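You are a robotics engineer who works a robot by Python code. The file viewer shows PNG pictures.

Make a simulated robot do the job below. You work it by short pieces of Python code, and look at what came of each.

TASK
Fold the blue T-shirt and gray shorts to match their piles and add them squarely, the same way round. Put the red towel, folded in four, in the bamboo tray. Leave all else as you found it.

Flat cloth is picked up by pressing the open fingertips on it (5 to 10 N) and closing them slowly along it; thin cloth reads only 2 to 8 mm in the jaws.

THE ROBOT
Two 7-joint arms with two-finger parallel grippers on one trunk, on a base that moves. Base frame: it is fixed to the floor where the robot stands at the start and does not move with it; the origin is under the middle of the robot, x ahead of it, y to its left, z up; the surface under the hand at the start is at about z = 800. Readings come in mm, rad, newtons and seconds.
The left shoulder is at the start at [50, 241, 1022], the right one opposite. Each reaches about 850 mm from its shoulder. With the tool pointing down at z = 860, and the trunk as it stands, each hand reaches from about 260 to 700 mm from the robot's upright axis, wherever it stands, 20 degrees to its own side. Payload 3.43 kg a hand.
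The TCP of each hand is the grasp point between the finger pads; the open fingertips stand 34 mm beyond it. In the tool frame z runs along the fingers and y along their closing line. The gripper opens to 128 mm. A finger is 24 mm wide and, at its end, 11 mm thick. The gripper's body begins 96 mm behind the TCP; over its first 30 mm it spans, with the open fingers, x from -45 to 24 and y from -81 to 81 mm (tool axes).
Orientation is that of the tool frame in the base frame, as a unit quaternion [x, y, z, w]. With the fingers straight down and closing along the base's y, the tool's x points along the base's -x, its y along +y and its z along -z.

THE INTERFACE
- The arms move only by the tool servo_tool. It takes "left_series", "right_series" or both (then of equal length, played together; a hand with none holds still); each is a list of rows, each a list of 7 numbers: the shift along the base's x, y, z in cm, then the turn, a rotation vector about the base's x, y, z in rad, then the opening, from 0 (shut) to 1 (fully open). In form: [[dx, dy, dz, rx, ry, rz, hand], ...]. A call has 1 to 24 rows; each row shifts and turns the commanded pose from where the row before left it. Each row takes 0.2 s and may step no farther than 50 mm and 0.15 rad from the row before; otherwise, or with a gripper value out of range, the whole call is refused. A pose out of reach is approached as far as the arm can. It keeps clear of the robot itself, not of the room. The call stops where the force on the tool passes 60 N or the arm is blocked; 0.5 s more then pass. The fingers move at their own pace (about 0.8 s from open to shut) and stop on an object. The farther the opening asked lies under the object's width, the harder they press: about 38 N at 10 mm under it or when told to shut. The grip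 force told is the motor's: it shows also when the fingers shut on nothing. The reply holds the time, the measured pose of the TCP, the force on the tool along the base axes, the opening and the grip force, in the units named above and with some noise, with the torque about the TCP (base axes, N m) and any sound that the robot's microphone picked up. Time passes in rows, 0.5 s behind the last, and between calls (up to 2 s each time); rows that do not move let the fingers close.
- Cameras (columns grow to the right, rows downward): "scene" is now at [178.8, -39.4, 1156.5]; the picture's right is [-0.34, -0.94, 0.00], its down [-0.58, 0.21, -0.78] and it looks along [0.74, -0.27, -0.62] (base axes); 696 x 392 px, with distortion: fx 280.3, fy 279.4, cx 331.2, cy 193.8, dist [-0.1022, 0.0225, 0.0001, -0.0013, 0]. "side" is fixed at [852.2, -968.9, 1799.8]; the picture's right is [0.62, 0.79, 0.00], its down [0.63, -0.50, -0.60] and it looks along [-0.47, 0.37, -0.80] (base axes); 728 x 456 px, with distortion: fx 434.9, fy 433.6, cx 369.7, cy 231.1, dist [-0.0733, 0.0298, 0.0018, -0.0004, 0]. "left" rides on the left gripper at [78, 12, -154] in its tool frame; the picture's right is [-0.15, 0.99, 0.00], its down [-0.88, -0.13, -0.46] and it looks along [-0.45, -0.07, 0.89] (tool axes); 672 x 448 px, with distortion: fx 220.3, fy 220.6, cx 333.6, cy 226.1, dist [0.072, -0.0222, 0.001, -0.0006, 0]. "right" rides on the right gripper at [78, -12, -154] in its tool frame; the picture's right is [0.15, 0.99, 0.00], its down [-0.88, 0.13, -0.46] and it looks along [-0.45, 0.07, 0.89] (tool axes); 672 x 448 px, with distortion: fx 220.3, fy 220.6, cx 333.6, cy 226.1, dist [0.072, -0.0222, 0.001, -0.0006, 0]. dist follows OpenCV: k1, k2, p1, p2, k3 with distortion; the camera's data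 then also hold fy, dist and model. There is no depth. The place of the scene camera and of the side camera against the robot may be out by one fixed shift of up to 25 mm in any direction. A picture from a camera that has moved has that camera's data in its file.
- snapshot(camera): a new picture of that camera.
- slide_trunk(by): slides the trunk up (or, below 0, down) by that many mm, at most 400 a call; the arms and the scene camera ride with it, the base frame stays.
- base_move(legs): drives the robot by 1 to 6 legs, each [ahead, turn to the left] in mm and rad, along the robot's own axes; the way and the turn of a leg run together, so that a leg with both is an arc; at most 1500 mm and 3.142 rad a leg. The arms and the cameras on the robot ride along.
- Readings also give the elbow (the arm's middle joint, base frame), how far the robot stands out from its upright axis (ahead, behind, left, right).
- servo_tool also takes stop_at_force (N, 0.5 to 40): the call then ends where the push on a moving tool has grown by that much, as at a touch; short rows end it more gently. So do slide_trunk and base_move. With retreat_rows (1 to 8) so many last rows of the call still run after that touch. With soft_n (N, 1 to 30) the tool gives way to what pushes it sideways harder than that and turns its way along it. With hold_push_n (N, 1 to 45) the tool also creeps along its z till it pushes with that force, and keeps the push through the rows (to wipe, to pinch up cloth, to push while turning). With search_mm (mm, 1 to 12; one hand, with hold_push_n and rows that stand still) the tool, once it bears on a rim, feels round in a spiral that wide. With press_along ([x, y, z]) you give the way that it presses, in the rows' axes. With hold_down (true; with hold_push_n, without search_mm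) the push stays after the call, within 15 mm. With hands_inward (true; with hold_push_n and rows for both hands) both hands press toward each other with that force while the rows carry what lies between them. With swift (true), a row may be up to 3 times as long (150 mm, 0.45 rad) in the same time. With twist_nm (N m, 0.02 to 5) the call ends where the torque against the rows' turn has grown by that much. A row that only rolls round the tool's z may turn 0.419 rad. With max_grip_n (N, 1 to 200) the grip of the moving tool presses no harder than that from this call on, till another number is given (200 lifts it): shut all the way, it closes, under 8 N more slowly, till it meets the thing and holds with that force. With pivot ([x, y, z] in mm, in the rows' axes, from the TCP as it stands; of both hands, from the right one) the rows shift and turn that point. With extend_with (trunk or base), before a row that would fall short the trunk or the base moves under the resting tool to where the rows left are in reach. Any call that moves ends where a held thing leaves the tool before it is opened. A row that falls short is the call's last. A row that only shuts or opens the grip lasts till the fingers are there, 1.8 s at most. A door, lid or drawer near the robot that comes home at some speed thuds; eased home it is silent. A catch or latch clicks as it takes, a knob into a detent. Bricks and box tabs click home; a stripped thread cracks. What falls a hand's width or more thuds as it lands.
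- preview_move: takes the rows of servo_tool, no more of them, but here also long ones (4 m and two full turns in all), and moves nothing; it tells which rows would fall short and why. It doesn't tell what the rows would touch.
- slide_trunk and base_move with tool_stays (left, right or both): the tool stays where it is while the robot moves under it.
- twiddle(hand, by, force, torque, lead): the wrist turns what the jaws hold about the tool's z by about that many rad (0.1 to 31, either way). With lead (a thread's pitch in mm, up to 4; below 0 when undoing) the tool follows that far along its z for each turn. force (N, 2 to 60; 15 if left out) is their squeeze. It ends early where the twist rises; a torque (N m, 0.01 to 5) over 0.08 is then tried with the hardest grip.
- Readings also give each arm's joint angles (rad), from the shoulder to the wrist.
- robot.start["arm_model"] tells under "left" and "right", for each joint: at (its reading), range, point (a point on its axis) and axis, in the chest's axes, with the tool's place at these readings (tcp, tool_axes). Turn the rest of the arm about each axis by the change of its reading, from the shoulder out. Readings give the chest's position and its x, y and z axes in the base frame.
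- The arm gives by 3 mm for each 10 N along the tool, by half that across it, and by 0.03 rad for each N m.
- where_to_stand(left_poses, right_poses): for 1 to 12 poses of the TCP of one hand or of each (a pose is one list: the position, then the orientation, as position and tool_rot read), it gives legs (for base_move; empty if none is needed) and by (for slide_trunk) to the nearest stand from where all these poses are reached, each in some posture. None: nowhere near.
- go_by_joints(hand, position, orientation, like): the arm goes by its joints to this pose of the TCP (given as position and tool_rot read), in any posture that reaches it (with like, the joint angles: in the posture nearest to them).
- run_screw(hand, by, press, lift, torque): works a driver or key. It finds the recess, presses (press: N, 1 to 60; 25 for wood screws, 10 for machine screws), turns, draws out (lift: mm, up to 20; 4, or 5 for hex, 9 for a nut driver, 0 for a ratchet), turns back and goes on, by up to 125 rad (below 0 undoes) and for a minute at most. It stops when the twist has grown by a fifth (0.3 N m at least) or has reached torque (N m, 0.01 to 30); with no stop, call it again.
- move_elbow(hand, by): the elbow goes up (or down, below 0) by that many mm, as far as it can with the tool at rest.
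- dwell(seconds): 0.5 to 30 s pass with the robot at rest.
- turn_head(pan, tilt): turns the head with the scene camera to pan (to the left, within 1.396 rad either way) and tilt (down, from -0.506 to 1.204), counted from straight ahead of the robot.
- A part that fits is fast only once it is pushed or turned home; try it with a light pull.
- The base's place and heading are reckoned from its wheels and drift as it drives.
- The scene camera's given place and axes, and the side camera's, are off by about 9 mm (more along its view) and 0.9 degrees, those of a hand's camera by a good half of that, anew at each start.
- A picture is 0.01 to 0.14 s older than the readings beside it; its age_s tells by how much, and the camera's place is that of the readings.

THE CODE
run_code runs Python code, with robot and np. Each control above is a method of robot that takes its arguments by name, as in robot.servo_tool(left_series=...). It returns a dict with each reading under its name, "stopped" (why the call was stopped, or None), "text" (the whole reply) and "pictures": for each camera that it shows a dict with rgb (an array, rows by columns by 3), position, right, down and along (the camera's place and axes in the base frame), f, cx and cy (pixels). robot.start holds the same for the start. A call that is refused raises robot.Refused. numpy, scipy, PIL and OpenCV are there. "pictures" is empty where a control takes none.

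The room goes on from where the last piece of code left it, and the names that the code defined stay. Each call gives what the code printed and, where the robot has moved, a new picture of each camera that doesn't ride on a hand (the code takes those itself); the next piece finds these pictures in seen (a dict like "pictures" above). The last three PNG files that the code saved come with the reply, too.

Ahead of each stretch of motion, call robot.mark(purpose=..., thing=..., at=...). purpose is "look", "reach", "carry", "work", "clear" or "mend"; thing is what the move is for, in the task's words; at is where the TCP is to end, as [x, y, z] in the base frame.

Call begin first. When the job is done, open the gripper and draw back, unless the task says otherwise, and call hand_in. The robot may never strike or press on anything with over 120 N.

Request:
begin()

```text
The code runs in /workdir/runs/start0.
clock: 0.0
left_position: [440.1, -14.5, 1027.4]
left_tool_rot: [0.0, 1.0, 0.0, -0.001]
left_wrist_force: [0.0, 0.0, 0.0]
left_torque: [0.0, 0.0, 0.0]
left_gripper_width: 128.1
left_finger_force: 0.1
left_joint angles: [2.229, 0.075, -1.735, 1.206, 2.222, -1.71, 1.122]
left_elbow: [298.0, 245.0, 1210.0]
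right_position: [371.1, -347.3, 982.4]
right_tool_rot: [0.001, 1.0, -0.001, 0.0]
right_wrist_force: [0.0, 0.0, 0.0]
right_torque: [0.0, 0.0, 0.0]
right_gripper_width: 128.1
right_finger_force: 0.1
right_joint angles: [-0.244, 2.154, 0.56, 1.887, -0.956, 1.62, -2.571]
right_elbow: [110.0, -494.0, 1192.0]
trunk travel left (down, up): [-194.0, 207.0]
robot x, y, heading: [-1.1, -2.0, 0.003]
stands out: [490.0, 280.0, 310.0, 570.0]
chest position: [0.0, -0.0, 1022.4]
chest axes: [[1.0, 0.0, 0.0], [0.0, 1.0, 0.0], [0.0, 0.0, 1.0]]
head pan, tilt: [-0.347, 0.668]
at 0 s; pictures: scene, side
```

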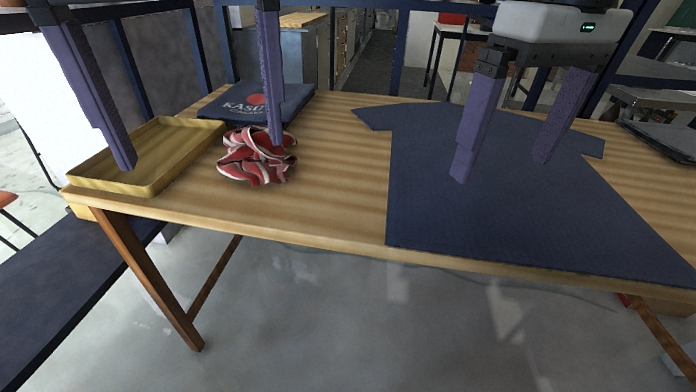

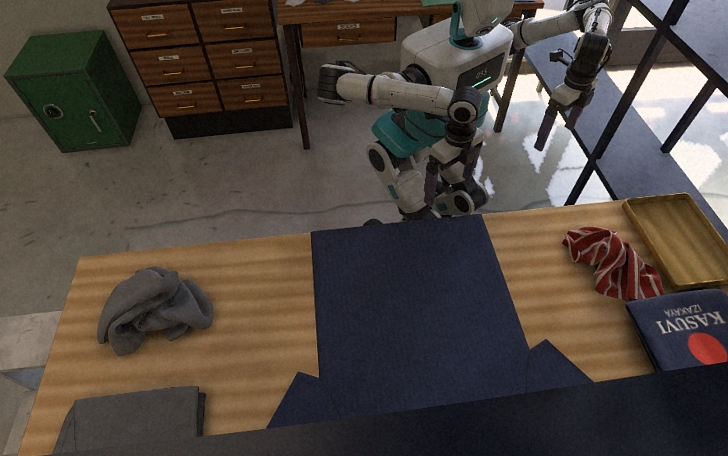

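```python
import numpy as np, cv2, json
from PIL import Image
s=robot.start
print(s.keys())
for k,v in s.items():
    if k not in('pictures','text'): print(k, v)
for n,p in s['pictures'].items():
    print(n,{k:v for k,v in p.items() if k!='rgb'})
def save(rgb,name,scale=2):
    im=Image.fromarray(np.asarray(rgb).astype(np.uint8))
    if scale!=1: im=im.resize((int(im.width*scale),int(im.height*scale)),Image.LANCZOS)
    im.save(name)
save(s['pictures']['side']['rgb'],'side.png')
L=robot.snapshot(camera='left');R=robot.snapshot(camera='right')
print(L.keys()); print(L['text'])
save(L['pictures']['left']['rgb'],'l.png');save(R['pictures']['right']['rgb'],'r.png')
```

```text
dict_keys(['stopped', 'text', 'clock', 'left_position', 'left_tool_rot', 'left_wrist_force', 'left_torque', 'left_gripper_width', 'left_finger_force', 'left_joint angles', 'left_elbow', 'right_position', 'right_tool_rot', 'right_wrist_force', 'right_torque', 'right_gripper_width', 'right_finger_force', 'right_joint angles', 'right_elbow', 'trunk travel left (down, up)', 'robot x, y, heading', 'stands out', 'chest position', 'chest axes', 'head pan, tilt', 'pictures', 'arm_model'])
stopped None
clock 0.0
left_position [440.1, -14.5, 1027.4]
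left_tool_rot [0.0, 1.0, 0.0, -0.001]
left_wrist_force [0.0, 0.0, 0.0]
left_torque [0.0, 0.0, 0.0]
left_gripper_width 128.1
left_finger_force 0.1
left_joint angles [2.229, 0.075, -1.735, 1.206, 2.222, -1.71, 1.122]
left_elbow [298.0, 245.0, 1210.0]
right_position [371.1, -347.3, 982.4]
right_tool_rot [0.001, 1.0, -0.001, 0.0]
right_wrist_force [0.0, 0.0, 0.0]
right_torque [0.0, 0.0, 0.0]
right_gripper_width 128.1
right_finger_force 0.1
right_joint angles [-0.244, 2.154, 0.56, 1.887, -0.956, 1.62, -2.571]
right_elbow [110.0, -494.0, 1192.0]
trunk travel left (down, up) [-194.0, 207.0]
robot x, y, heading [-1.1, -2.0, 0.003]
stands out [490.0, 280.0, 310.0, 570.0]
chest position [0.0, -0.0, 1022.4]
chest axes [[1.0, 0.0, 0.0], [0.0, 1.0, 0.0], [0.0, 0.0, 1.0]]
head pan, tilt [-0.347, 0.668]
arm_model {'left': {'at': [2.22844, 0.07557, -1.73468, 1.20602, 2.22198, -1.7106, 1.1226], 'range': [[-1.15192, 2.96706], [-0.40143, 2.56563], [-2.56563, 2.56563], [0.03491, 2.51327], [-2.86234, 2.86234], [-2.00713, 2.00713], [-3.00197, 3.00197]], 'point': [[50.0, 176.8, 0.0], [50.0, 241.2, 0.0], [123.4, 248.2, 56.7], [297.8, 244.9, 187.3], [352.7, 167.7, 212.6], [440.4, -14.3, 241.0], [440.3, -14.4, 186.0]], 'axis': [[0.0, -1.0, 0.0], [-0.6112, 0.0, 0.7914], [-0.7892, -0.0755, -0.6095], [0.5933, 0.1628, -0.7884], [-0.4298, 0.8921, -0.1393], [-0.901, -0.4339, 0.0012], [0.001, 0.0005, 1.0]], 'slides': [False, False, False, False, False, False, False], 'tcp': [440.1, -14.5, 5.0], 'tool_axes': [[-1.0, -0.0007, 0.001], [-0.0007, 1.0, -0.0005], [-0.001, -0.0005, -1.0]]}, 'right': {'at': [-0.24504, 2.15321, 0.5606, 1.88653, -0.95592, 1.61914, -2.57122], 'range': [[-1.15192, 2.96706], [-0.40143, 2.56563], [-2.56563, 2.56563], [0.03491, 2.51327], [-2.86234, 2.86234], [-2.00713, 2.00713], [-3.00197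, 3.00197]], 'point': [[50.0, -176.7, 0.0], [50.0, -241.1, 0.0], [62.4, -318.8, 49.6], [110.0, -494.2, 169.9], [199.1, -456.7, 186.1], [370.9, -347.1, 196.0], [370.9, -347.1, 141.0]], 'axis': [[0.0, -1.0, 0.0], [-0.9701, 0.0, 0.2427], [0.1335, -0.8352, 0.5335], [-0.3442, 0.4658, 0.8152], [0.842, 0.5373, 0.0485], [-0.5378, 0.843, -0.0012], [0.0008, -0.0009, -1.0]], 'slides': [False, False, False, False, False, False, False], 'tcp': [371.1, -347.3, -40.0], 'tool_axes': [[-1.0, 0.0025, -0.0008], [0.0025, 1.0, -0.0009], [0.0008, -0.0009, -1.0]]}}
scene {'position': array([ 178.8,  -39.4, 1156.5]), 'right': array([-0.3402, -0.9404,  0.    ]), 'down': array([-0.583 ,  0.2109, -0.7846]), 'along': array([ 0.7378, -0.2669, -0.62  ]), 'f': 280.3, 'cx': 331.2, 'cy': 193.8, 'fy': 279.4, 'dist': array([-1.022e-01,  2.250e-02,  1.000e-04, -1.300e-03,  0.000e+00]), 'model': 'radial', 'age_s': 0.051}
right {'position': array([ 293.7, -357.9, 1135.1]), 'right': array([-0.1441,  0.9896, -0.0021]), 'down': array([0.8801, 0.1291, 0.4569]), 'along': array([ 0.4524,  0.064 , -0.8895]), 'f': 220.3, 'cx': 333.6, 'cy': 226.1, 'fy': 220.6, 'dist': array([ 0.072 , -0.0222,  0.001 , -0.0006,  0.    ]), 'model': 'radial', 'age_s': 0.047}
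left {'position': array([ 362.5,   -2.7, 1181. ]), 'right': array([ 0.1459,  0.9893, -0.0014]), 'down': array([ 0.8806, -0.1293,  0.4559]), 'along': array([ 0.4508, -0.0678, -0.8901]), 'f': 220.3, 'cx': 333.6, 'cy': 226.1, 'fy': 220.6, 'dist': array([ 0.072 , -0.0222,  0.001 , -0.0006,  0.    ]), 'model': 'radial', 'age_s': 0.035}
side {'position': array([ 852.2, -968.9, 1799.8]), 'right': array([0.6194, 0.7851, 0.    ]), 'down': array([ 0.63  , -0.497 , -0.5967]), 'along': array([-0.4684,  0.3696, -0.8025]), 'f': 434.9, 'cx': 369.7, 'cy': 231.1, 'fy': 433.6, 'dist': array([-0.0733,  0.0298,  0.0018, -0.0004,  0.    ]), 'model': 'radial', 'age_s': 0.109}
dict_keys(['stopped', 'text', 'taken', 'pictures'])
taken
at 0 s; pictures: side.png, l.png, r.png
```

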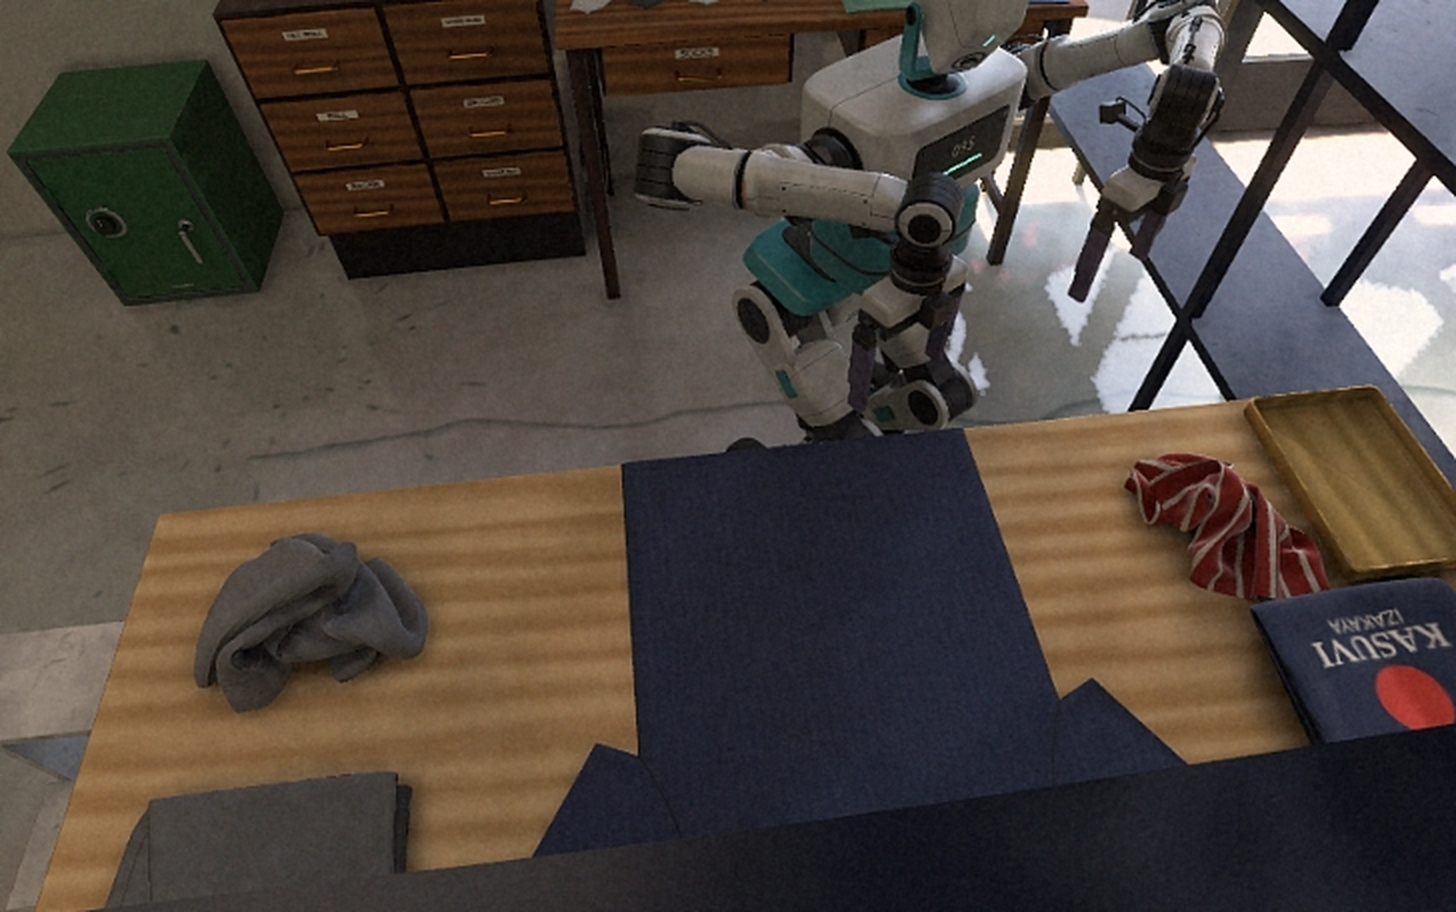

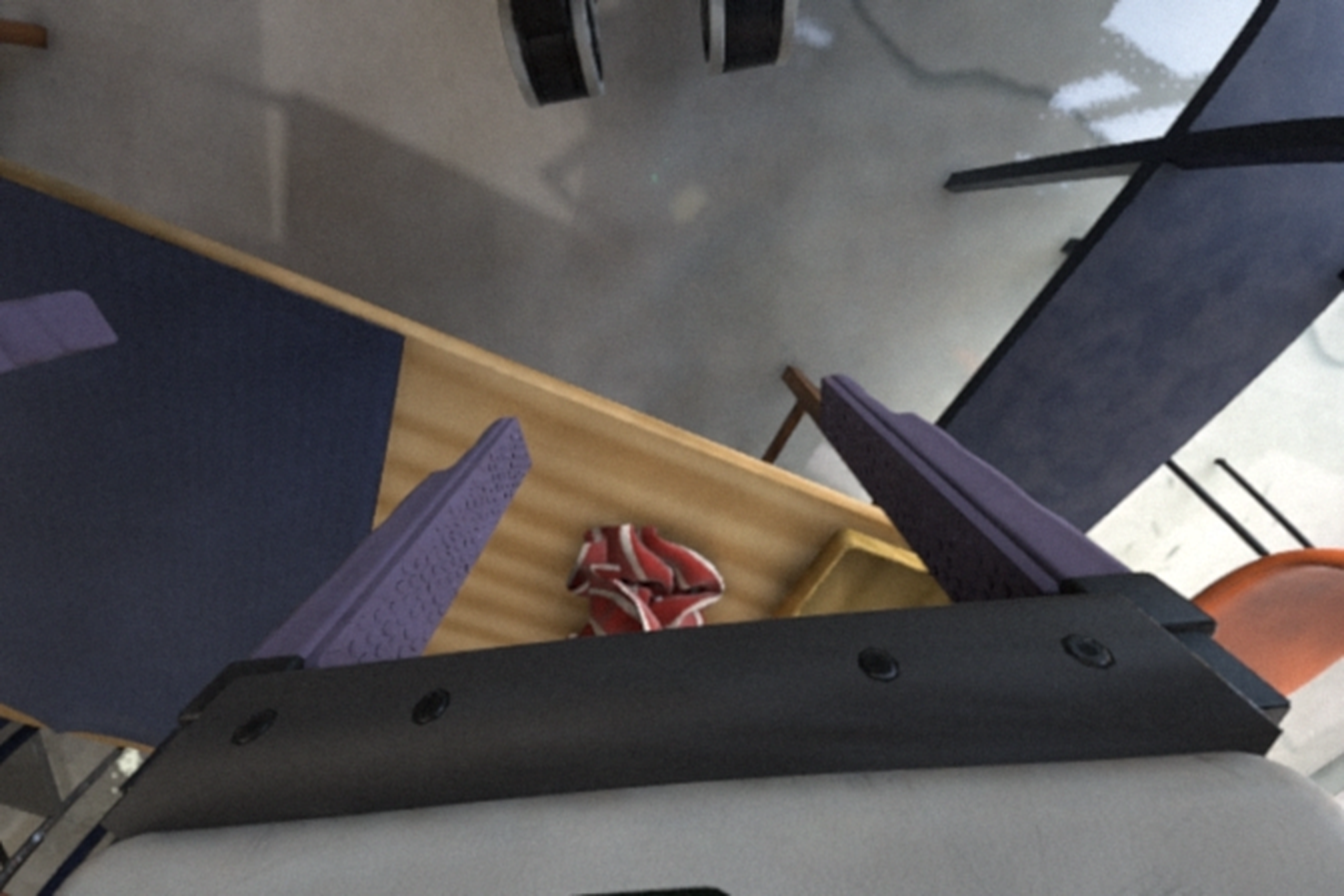

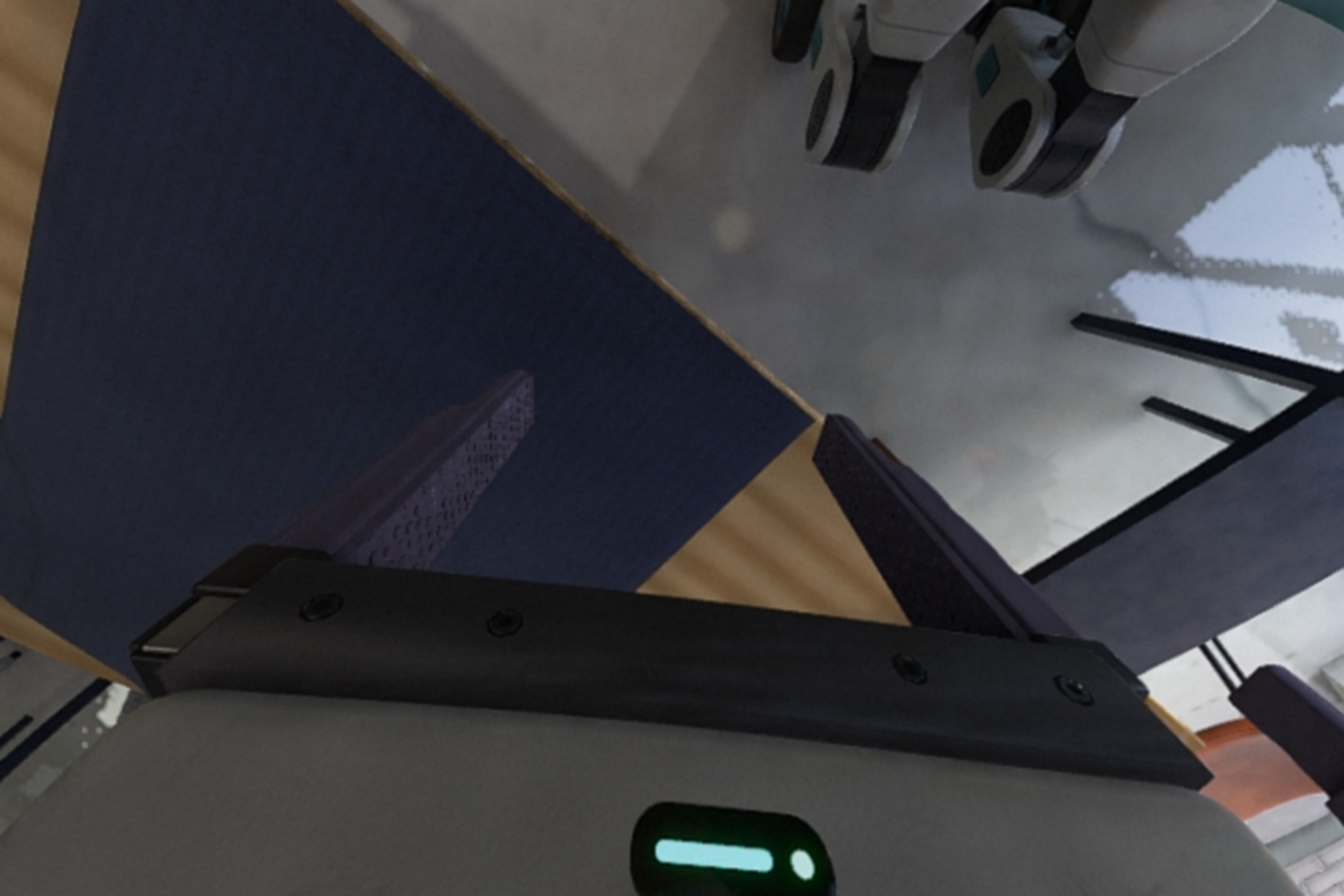

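```python
def Kof(p): return np.array([[p['f'],0,p['cx']],[0,p.get('fy',p['f']),p['cy']],[0,0,1.]])
def Rof(p): return np.array([p['right'],p['down'],p['along']],float)
def proj(p,P):
    P=np.asarray(P,float); sh=P.shape[:-1]
    Q=(P.reshape(-1,3)-np.asarray(p['position']))@Rof(p).T
    z=Q[:,2]; x=Q[:,0]/z; y=Q[:,1]/z
    k1,k2,p1,p2,k3=p['dist']; r2=x*x+y*y
    d=1+k1*r2+k2*r2*r2+k3*r2**3
    xd=x*d+2*p1*x*y+p2*(r2+2*x*x); yd=y*d+p1*(r2+2*y*y)+2*p2*x*y
    uv=np.stack([p['f']*xd+p['cx'],p.get('fy',p['f'])*yd+p['cy']],-1)
    uv[(z<=1)|(r2>3.6)]=-1e4
    return uv.reshape(sh+(2,))
def ray(p,uv):
    uv=np.asarray(uv,float).reshape(-1,1,2)
    xy=cv2.undistortPointsIter(uv,Kof(p),np.asarray(p['dist'],float),None,None,(cv2.TERM_CRITERIA_COUNT|cv2.TERM_CRITERIA_EPS,100,1e-9)).reshape(-1,2)
    d=np.c_[xy,np.ones(len(xy))]@Rof(p)
    return d/np.linalg.norm(d,axis=1,keepdims=True)
def hit(p,uv,z=800):
    d=ray(p,uv); o=np.asarray(p['position'],float)
    return o+d*((z-o[2])/d[:,2])[:,None]
def tri(obs):
    A=np.zeros((3,3));b=np.zeros(3)
    for p,uv in obs:
        d=ray(p,uv)[0];M=np.eye(3)-np.outer(d,d);A+=M;b+=M@np.asarray(p['position'])
    X=np.linalg.solve(A,b)
    return X,[np.round(proj(p,X)-np.asarray(uv),1) for p,uv in obs]
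def ortho(p,xr,yr,z=800,res=1.5,grid=100,gain=1.0,O=(0,0),th=0):
    # image up = +x(frame), left = +y(frame)
    xs=np.arange(xr[1],xr[0],-res); ys=np.arange(yr[1],yr[0],-res)
    X,Y=np.meshgrid(xs,ys,indexing='ij')
    c,s_=np.cos(th),np.sin(th)
    P=np.stack([O[0]+c*X-s_*Y,O[1]+s_*X+c*Y,np.full_like(X,z)],-1)
    uv=proj(p,P).astype(np.float32)
    im=cv2.remap(np.asarray(p['rgb']).astype(np.uint8),uv[...,0],uv[...,1],cv2.INTER_CUBIC)
    if gain!=1: im=(255*(im/255.)**(1/gain)).astype(np.uint8)
    im=np.ascontiguousarray(im)
    if grid:
        ov=im.copy()
        for x in range(int(np.ceil(xr[0]/grid))*grid,int(xr[1])+1,grid):
            r=int(round((xr[1]-x)/res)); cv2.line(ov,(0,r),(im.shape[1],r),(0,255,0),1); cv2.putText(im,str(x),(2,r-2),0,0.4,(255,255,0),1);cv2.putText(ov,str(x),(2,r-2),0,0.4,(255,255,0),1)
        for y in range(int(np.ceil(yr[0]/grid))*grid,int(yr[1])+1,grid):
            c_=int(round((yr[1]-y)/res)); cv2.line(ov,(c_,0),(c_,im.shape[0]),(0,255,0),1); cv2.putText(im,str(y),(c_+2,12),0,0.4,(255,255,0),1);cv2.putText(ov,str(y),(c_+2,12),0,0.4,(255,255,0),1)
        im=cv2.addWeighted(im,0.72,ov,0.28,0)
    return im
P0=dict(s['pictures'])
save(ortho(P0['side'],(-300,1300),(-1700,700),res=1.7,gain=1.4),'a.png',1)
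save(ortho(P0['scene'],(-300,1300),(-1700,700),res=1.7,gain=1.4),'b.png',1)
save(P0['scene']['rgb'],'c.png',2)
```

```text
at 0 s; pictures: a.png, b.png, c.png
```

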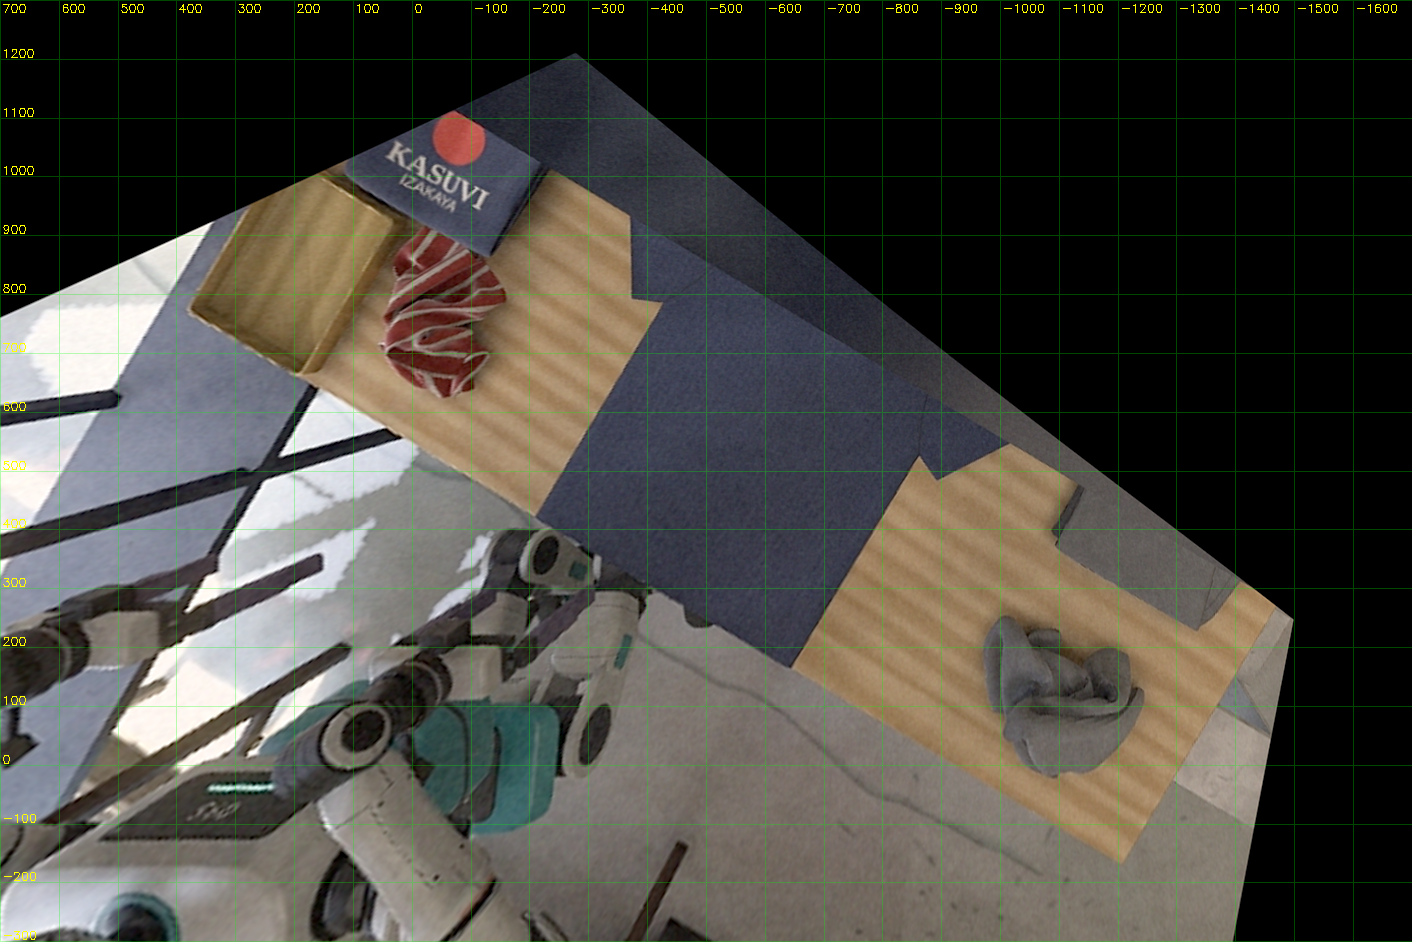

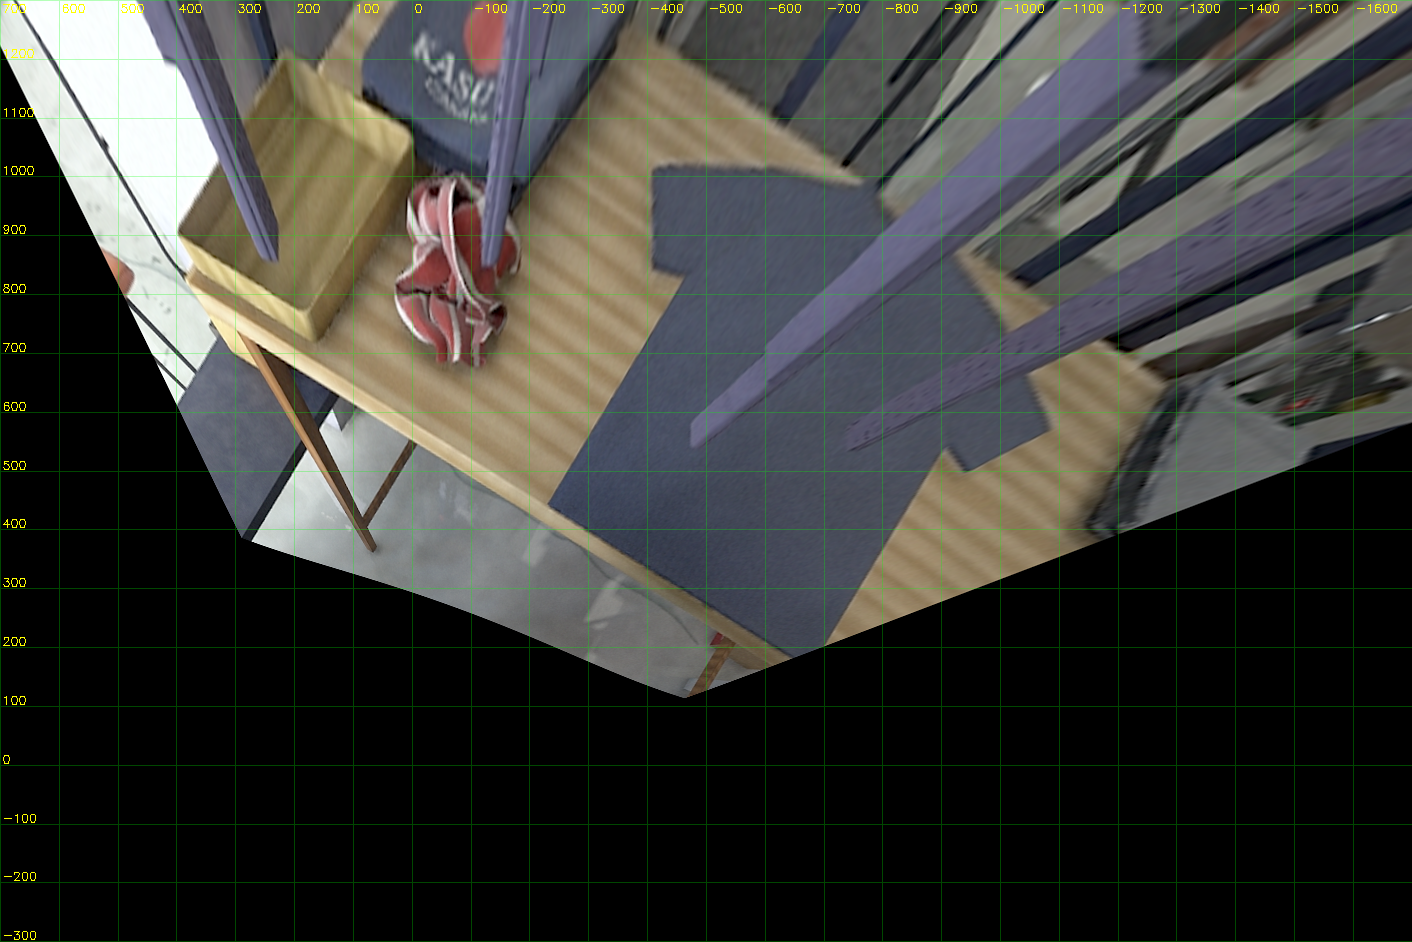

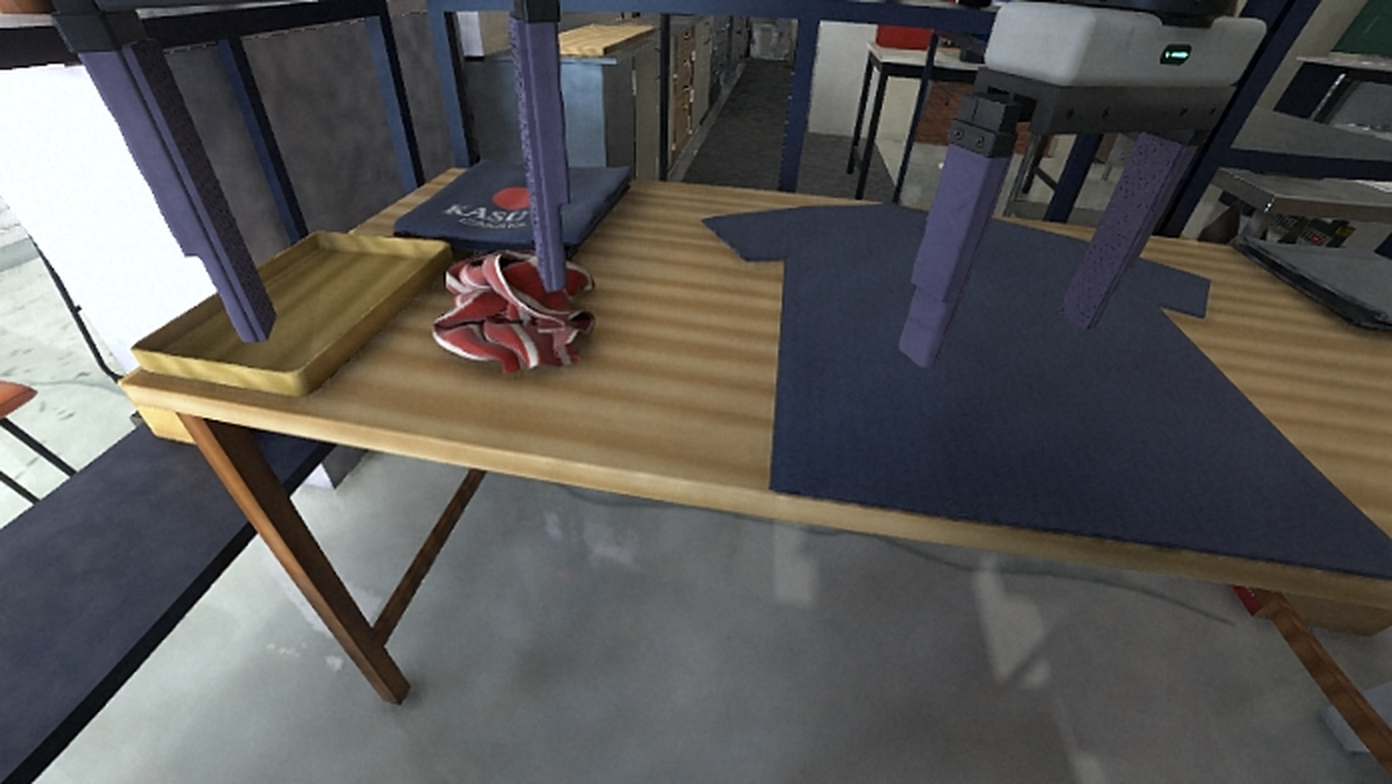

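```python
def zoom(p,x0,y0,x1,y1,k=6,gain=1.3,step=10):
    rgb=np.asarray(p['rgb'] if isinstance(p,dict) else p)
    im=cv2.resize(rgb[y0:y1,x0:x1].astype(np.uint8),None,fx=k,fy=k,interpolation=cv2.INTER_CUBIC)
    im=np.ascontiguousarray((255*(im/255.)**(1/gain)).astype(np.uint8))
    if step:
      for x in range((x0+step-1)//step*step,x1,step):
        c=int((x-x0+0.5)*k); cv2.line(im,(c,0),(c,6),(0,255,0),1)
        if x%(2*step)==0: cv2.putText(im,str(x),(c-10,18),0,0.4,(0,255,0),1)
      for y in range((y0+step-1)//step*step,y1,step):
        r=int((y-y0+0.5)*k); cv2.line(im,(0,r),(6,r),(0,255,0),1)
        if y%(2*step)==0: cv2.putText(im,str(y),(8,r+4),0,0.4,(0,255,0),1)
    return im
save(zoom(P0['scene'],40,60,400,260,4,1.5),'a.png',1)
save(zoom(P0['scene'],340,60,696,300,4,1.6),'b.png',1)
save(zoom(P0['side'],0,330,260,456,5,1.7),'c.png',1)
```

```text
at 0 s; pictures: a.png, b.png, c.png
```

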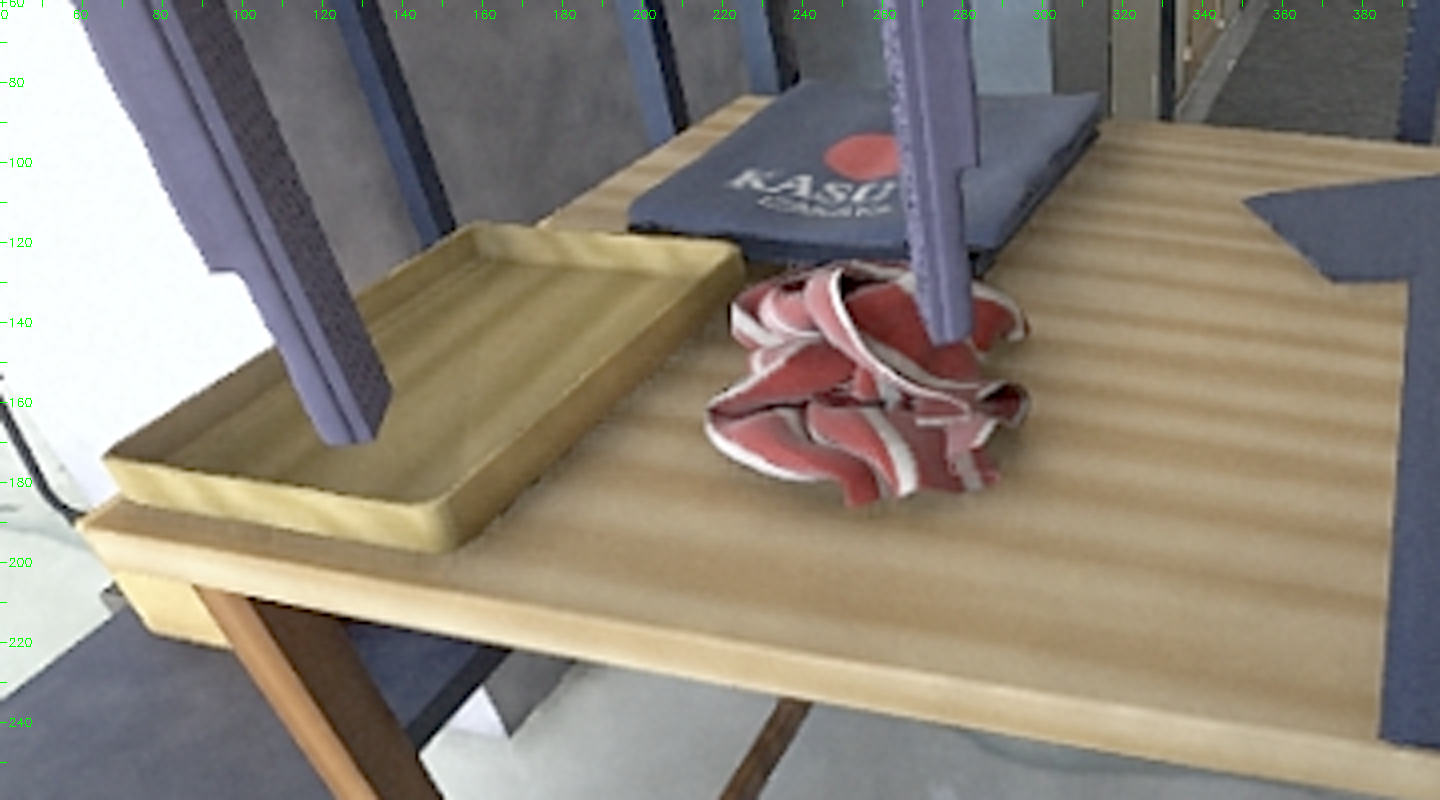

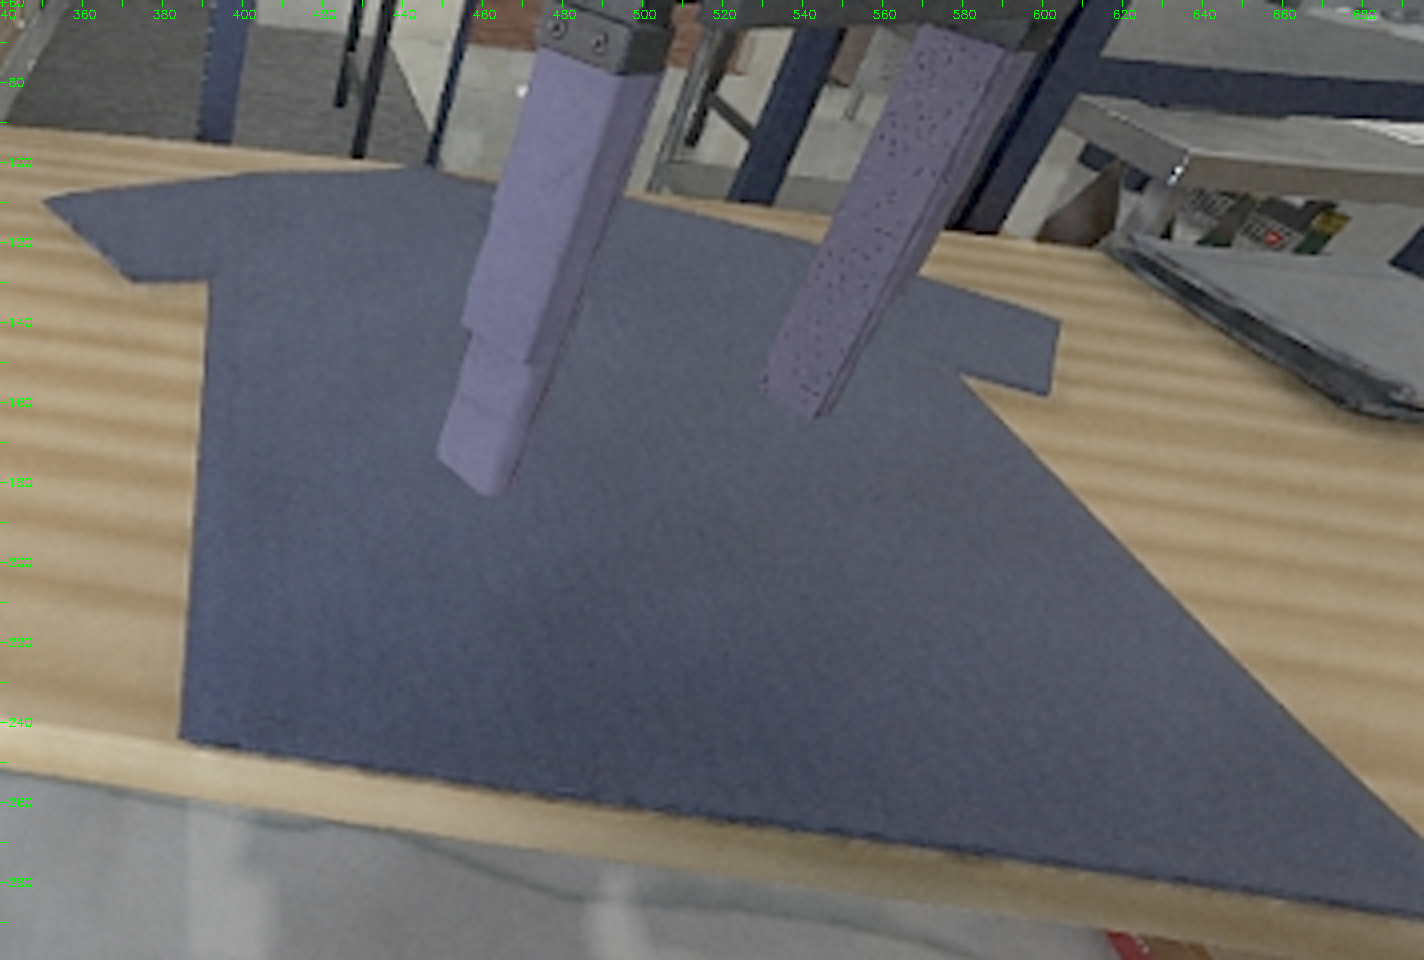

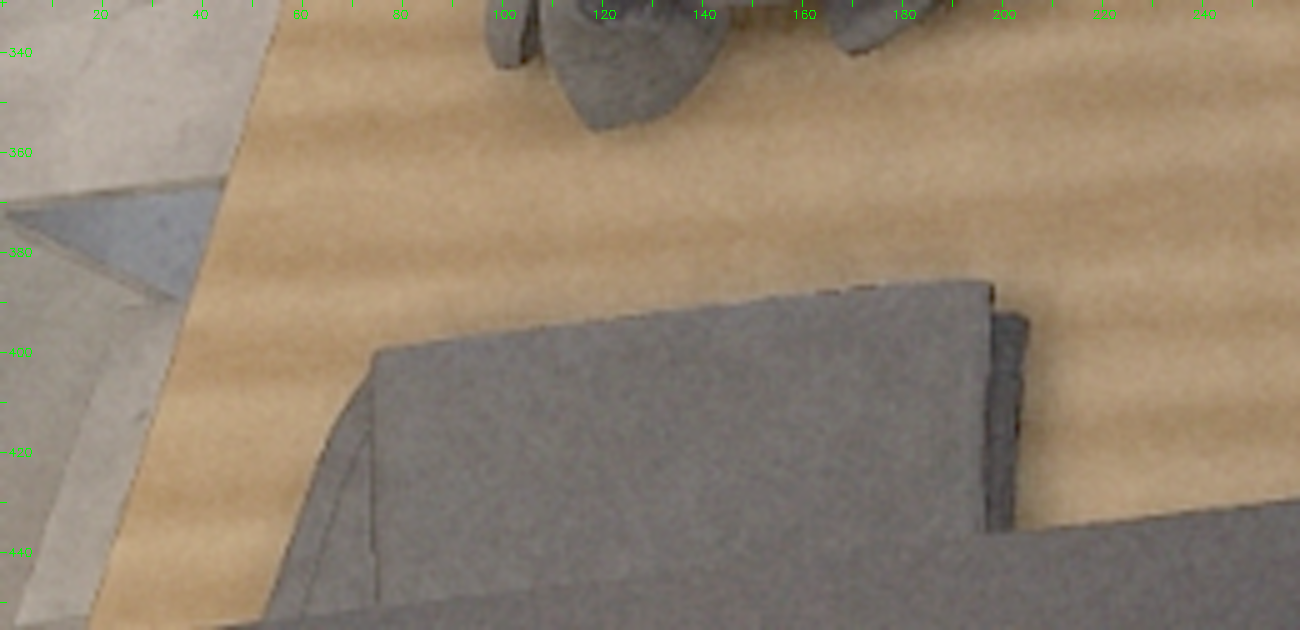

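```python
from scipy.spatial.transform import Rotation as Rot
def tipcorners(r,hand):
    p=np.array(r[hand+'_position']);Rm=Rot.from_quat(r[hand+'_tool_rot']).as_matrix();w=r[hand+'_gripper_width']/2
    return np.array([p+Rm@np.array([sx*12,sy*(w+t),34]) for sy in(1,-1) for t in (0,11) for sx in(1,-1)])
def mark(im,uv,x0,y0,k,col=(255,255,0)):
    for u,v in np.asarray(uv).reshape(-1,2):
        cv2.circle(im,(int((u-x0+.5)*k),int((v-y0+.5)*k)),2,col,-1)
    return im
T=np.r_[tipcorners(s,'left'),tipcorners(s,'right')]
im=zoom(P0['side'],400,80,640,250,6,1.8); mark(im,proj(P0['side'],T),400,80,6); save(im,'a.png',1)
im=zoom(P0['scene'],100,100,580,200,3,1.5); mark(im,proj(P0['scene'],T),100,100,3); save(im,'b.png',1)
im=zoom(P0['side'],270,200,570,400,5,1.8); save(im,'c.png',1)
print(np.c_[T,proj(P0['scene'],T),proj(P0['side'],T)].round(1))
```

```text
[[ 428.    49.6  993.4  157.   195.3  557.3  129.5]
 [ 452.    49.6  993.4  160.   181.7  564.2  133.9]
 [ 428.    60.6  993.4  145.2  197.7  559.6  127.9]
 [ 452.    60.6  993.4  148.9  183.9  566.5  132.4]
 [ 428.   -78.6  993.4  285.8  169.7  529.1  148. ]
 [ 452.   -78.6  993.4  281.2  158.7  536.   152.8]
 [ 428.   -89.6  993.4  295.9  167.7  526.5  149.6]
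 [ 452.   -89.6  993.4  290.7  156.9  533.5  154.5]
 [ 359.2 -283.3  948.3  471.1  199.4  456.1  178.2]
 [ 383.2 -283.3  948.3  458.1  188.1  462.4  183.4]
 [ 359.3 -272.3  948.2  464.   201.4  458.9  176.4]
 [ 383.3 -272.3  948.2  451.2  189.9  465.3  181.5]
 [ 359.  -411.4  948.5  541.8  179.   420.9  200.3]
 [ 383.  -411.4  948.5  527.7  169.8  427.2  205.9]
 [ 358.9 -422.4  948.6  547.   177.5  417.8  202.2]
 [ 382.9 -422.4  948.6  532.8  168.5  424.1  207.9]]
at 0 s; pictures: a.png, b.png, c.png
```

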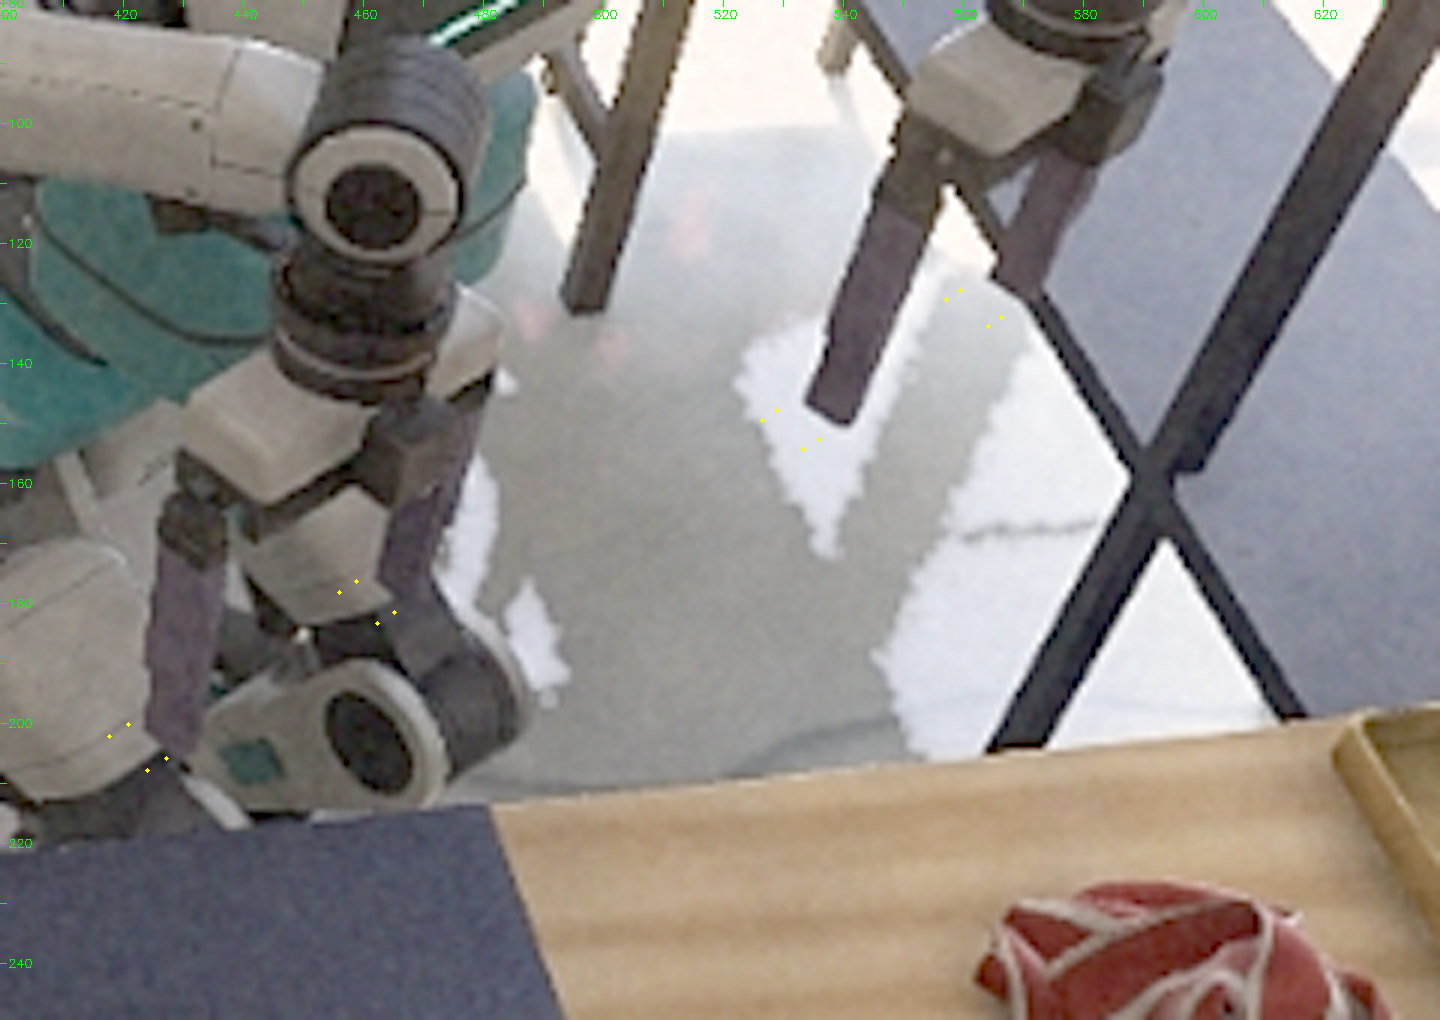

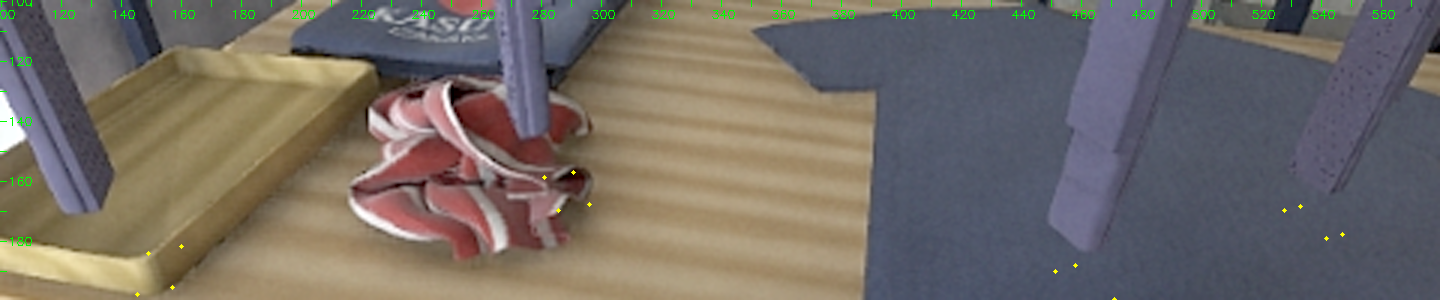

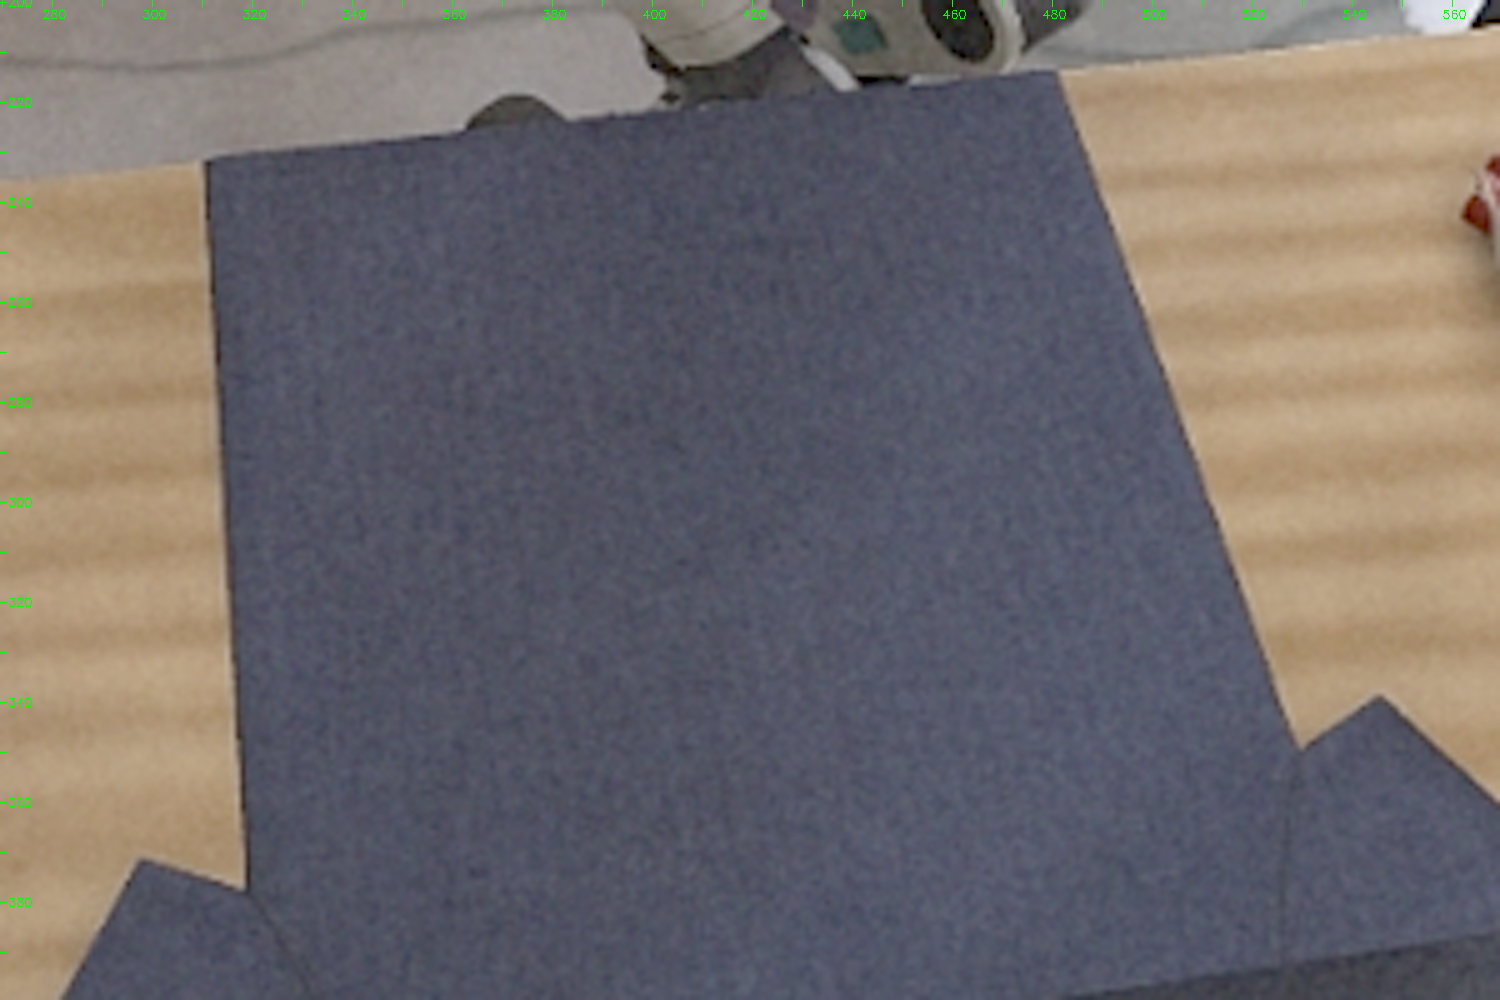

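```python
iml=zoom(P0['left'],170,140,470,300,5,1.6); mark(iml,proj(P0['left'],tipcorners(s,'left')),170,140,5); save(iml,'a.png',1)
imr=zoom(P0['right'],200,140,500,300,5,1.9); mark(imr,proj(P0['right'],tipcorners(s,'right')),200,140,5); save(imr,'b.png',1)
print(proj(P0['left'],tipcorners(s,'left')).round(1));print(proj(P0['right'],tipcorners(s,'right')).round(1))
```

```text
[[404.4 186.3]
 [404.3 211.5]
 [417.5 184.4]
 [416.7 209.8]
 [261.8 206.3]
 [269.2 229.4]
 [249.9 207.9]
 [258.  230.9]]
[[405.2 206.1]
 [397.8 229.3]
 [417.2 207.7]
 [409.1 230.8]
 [261.9 185.9]
 [262.  211.2]
 [248.7 184. ]
 [249.5 209.6]]
at 0 s; pictures: a.png, b.png
```

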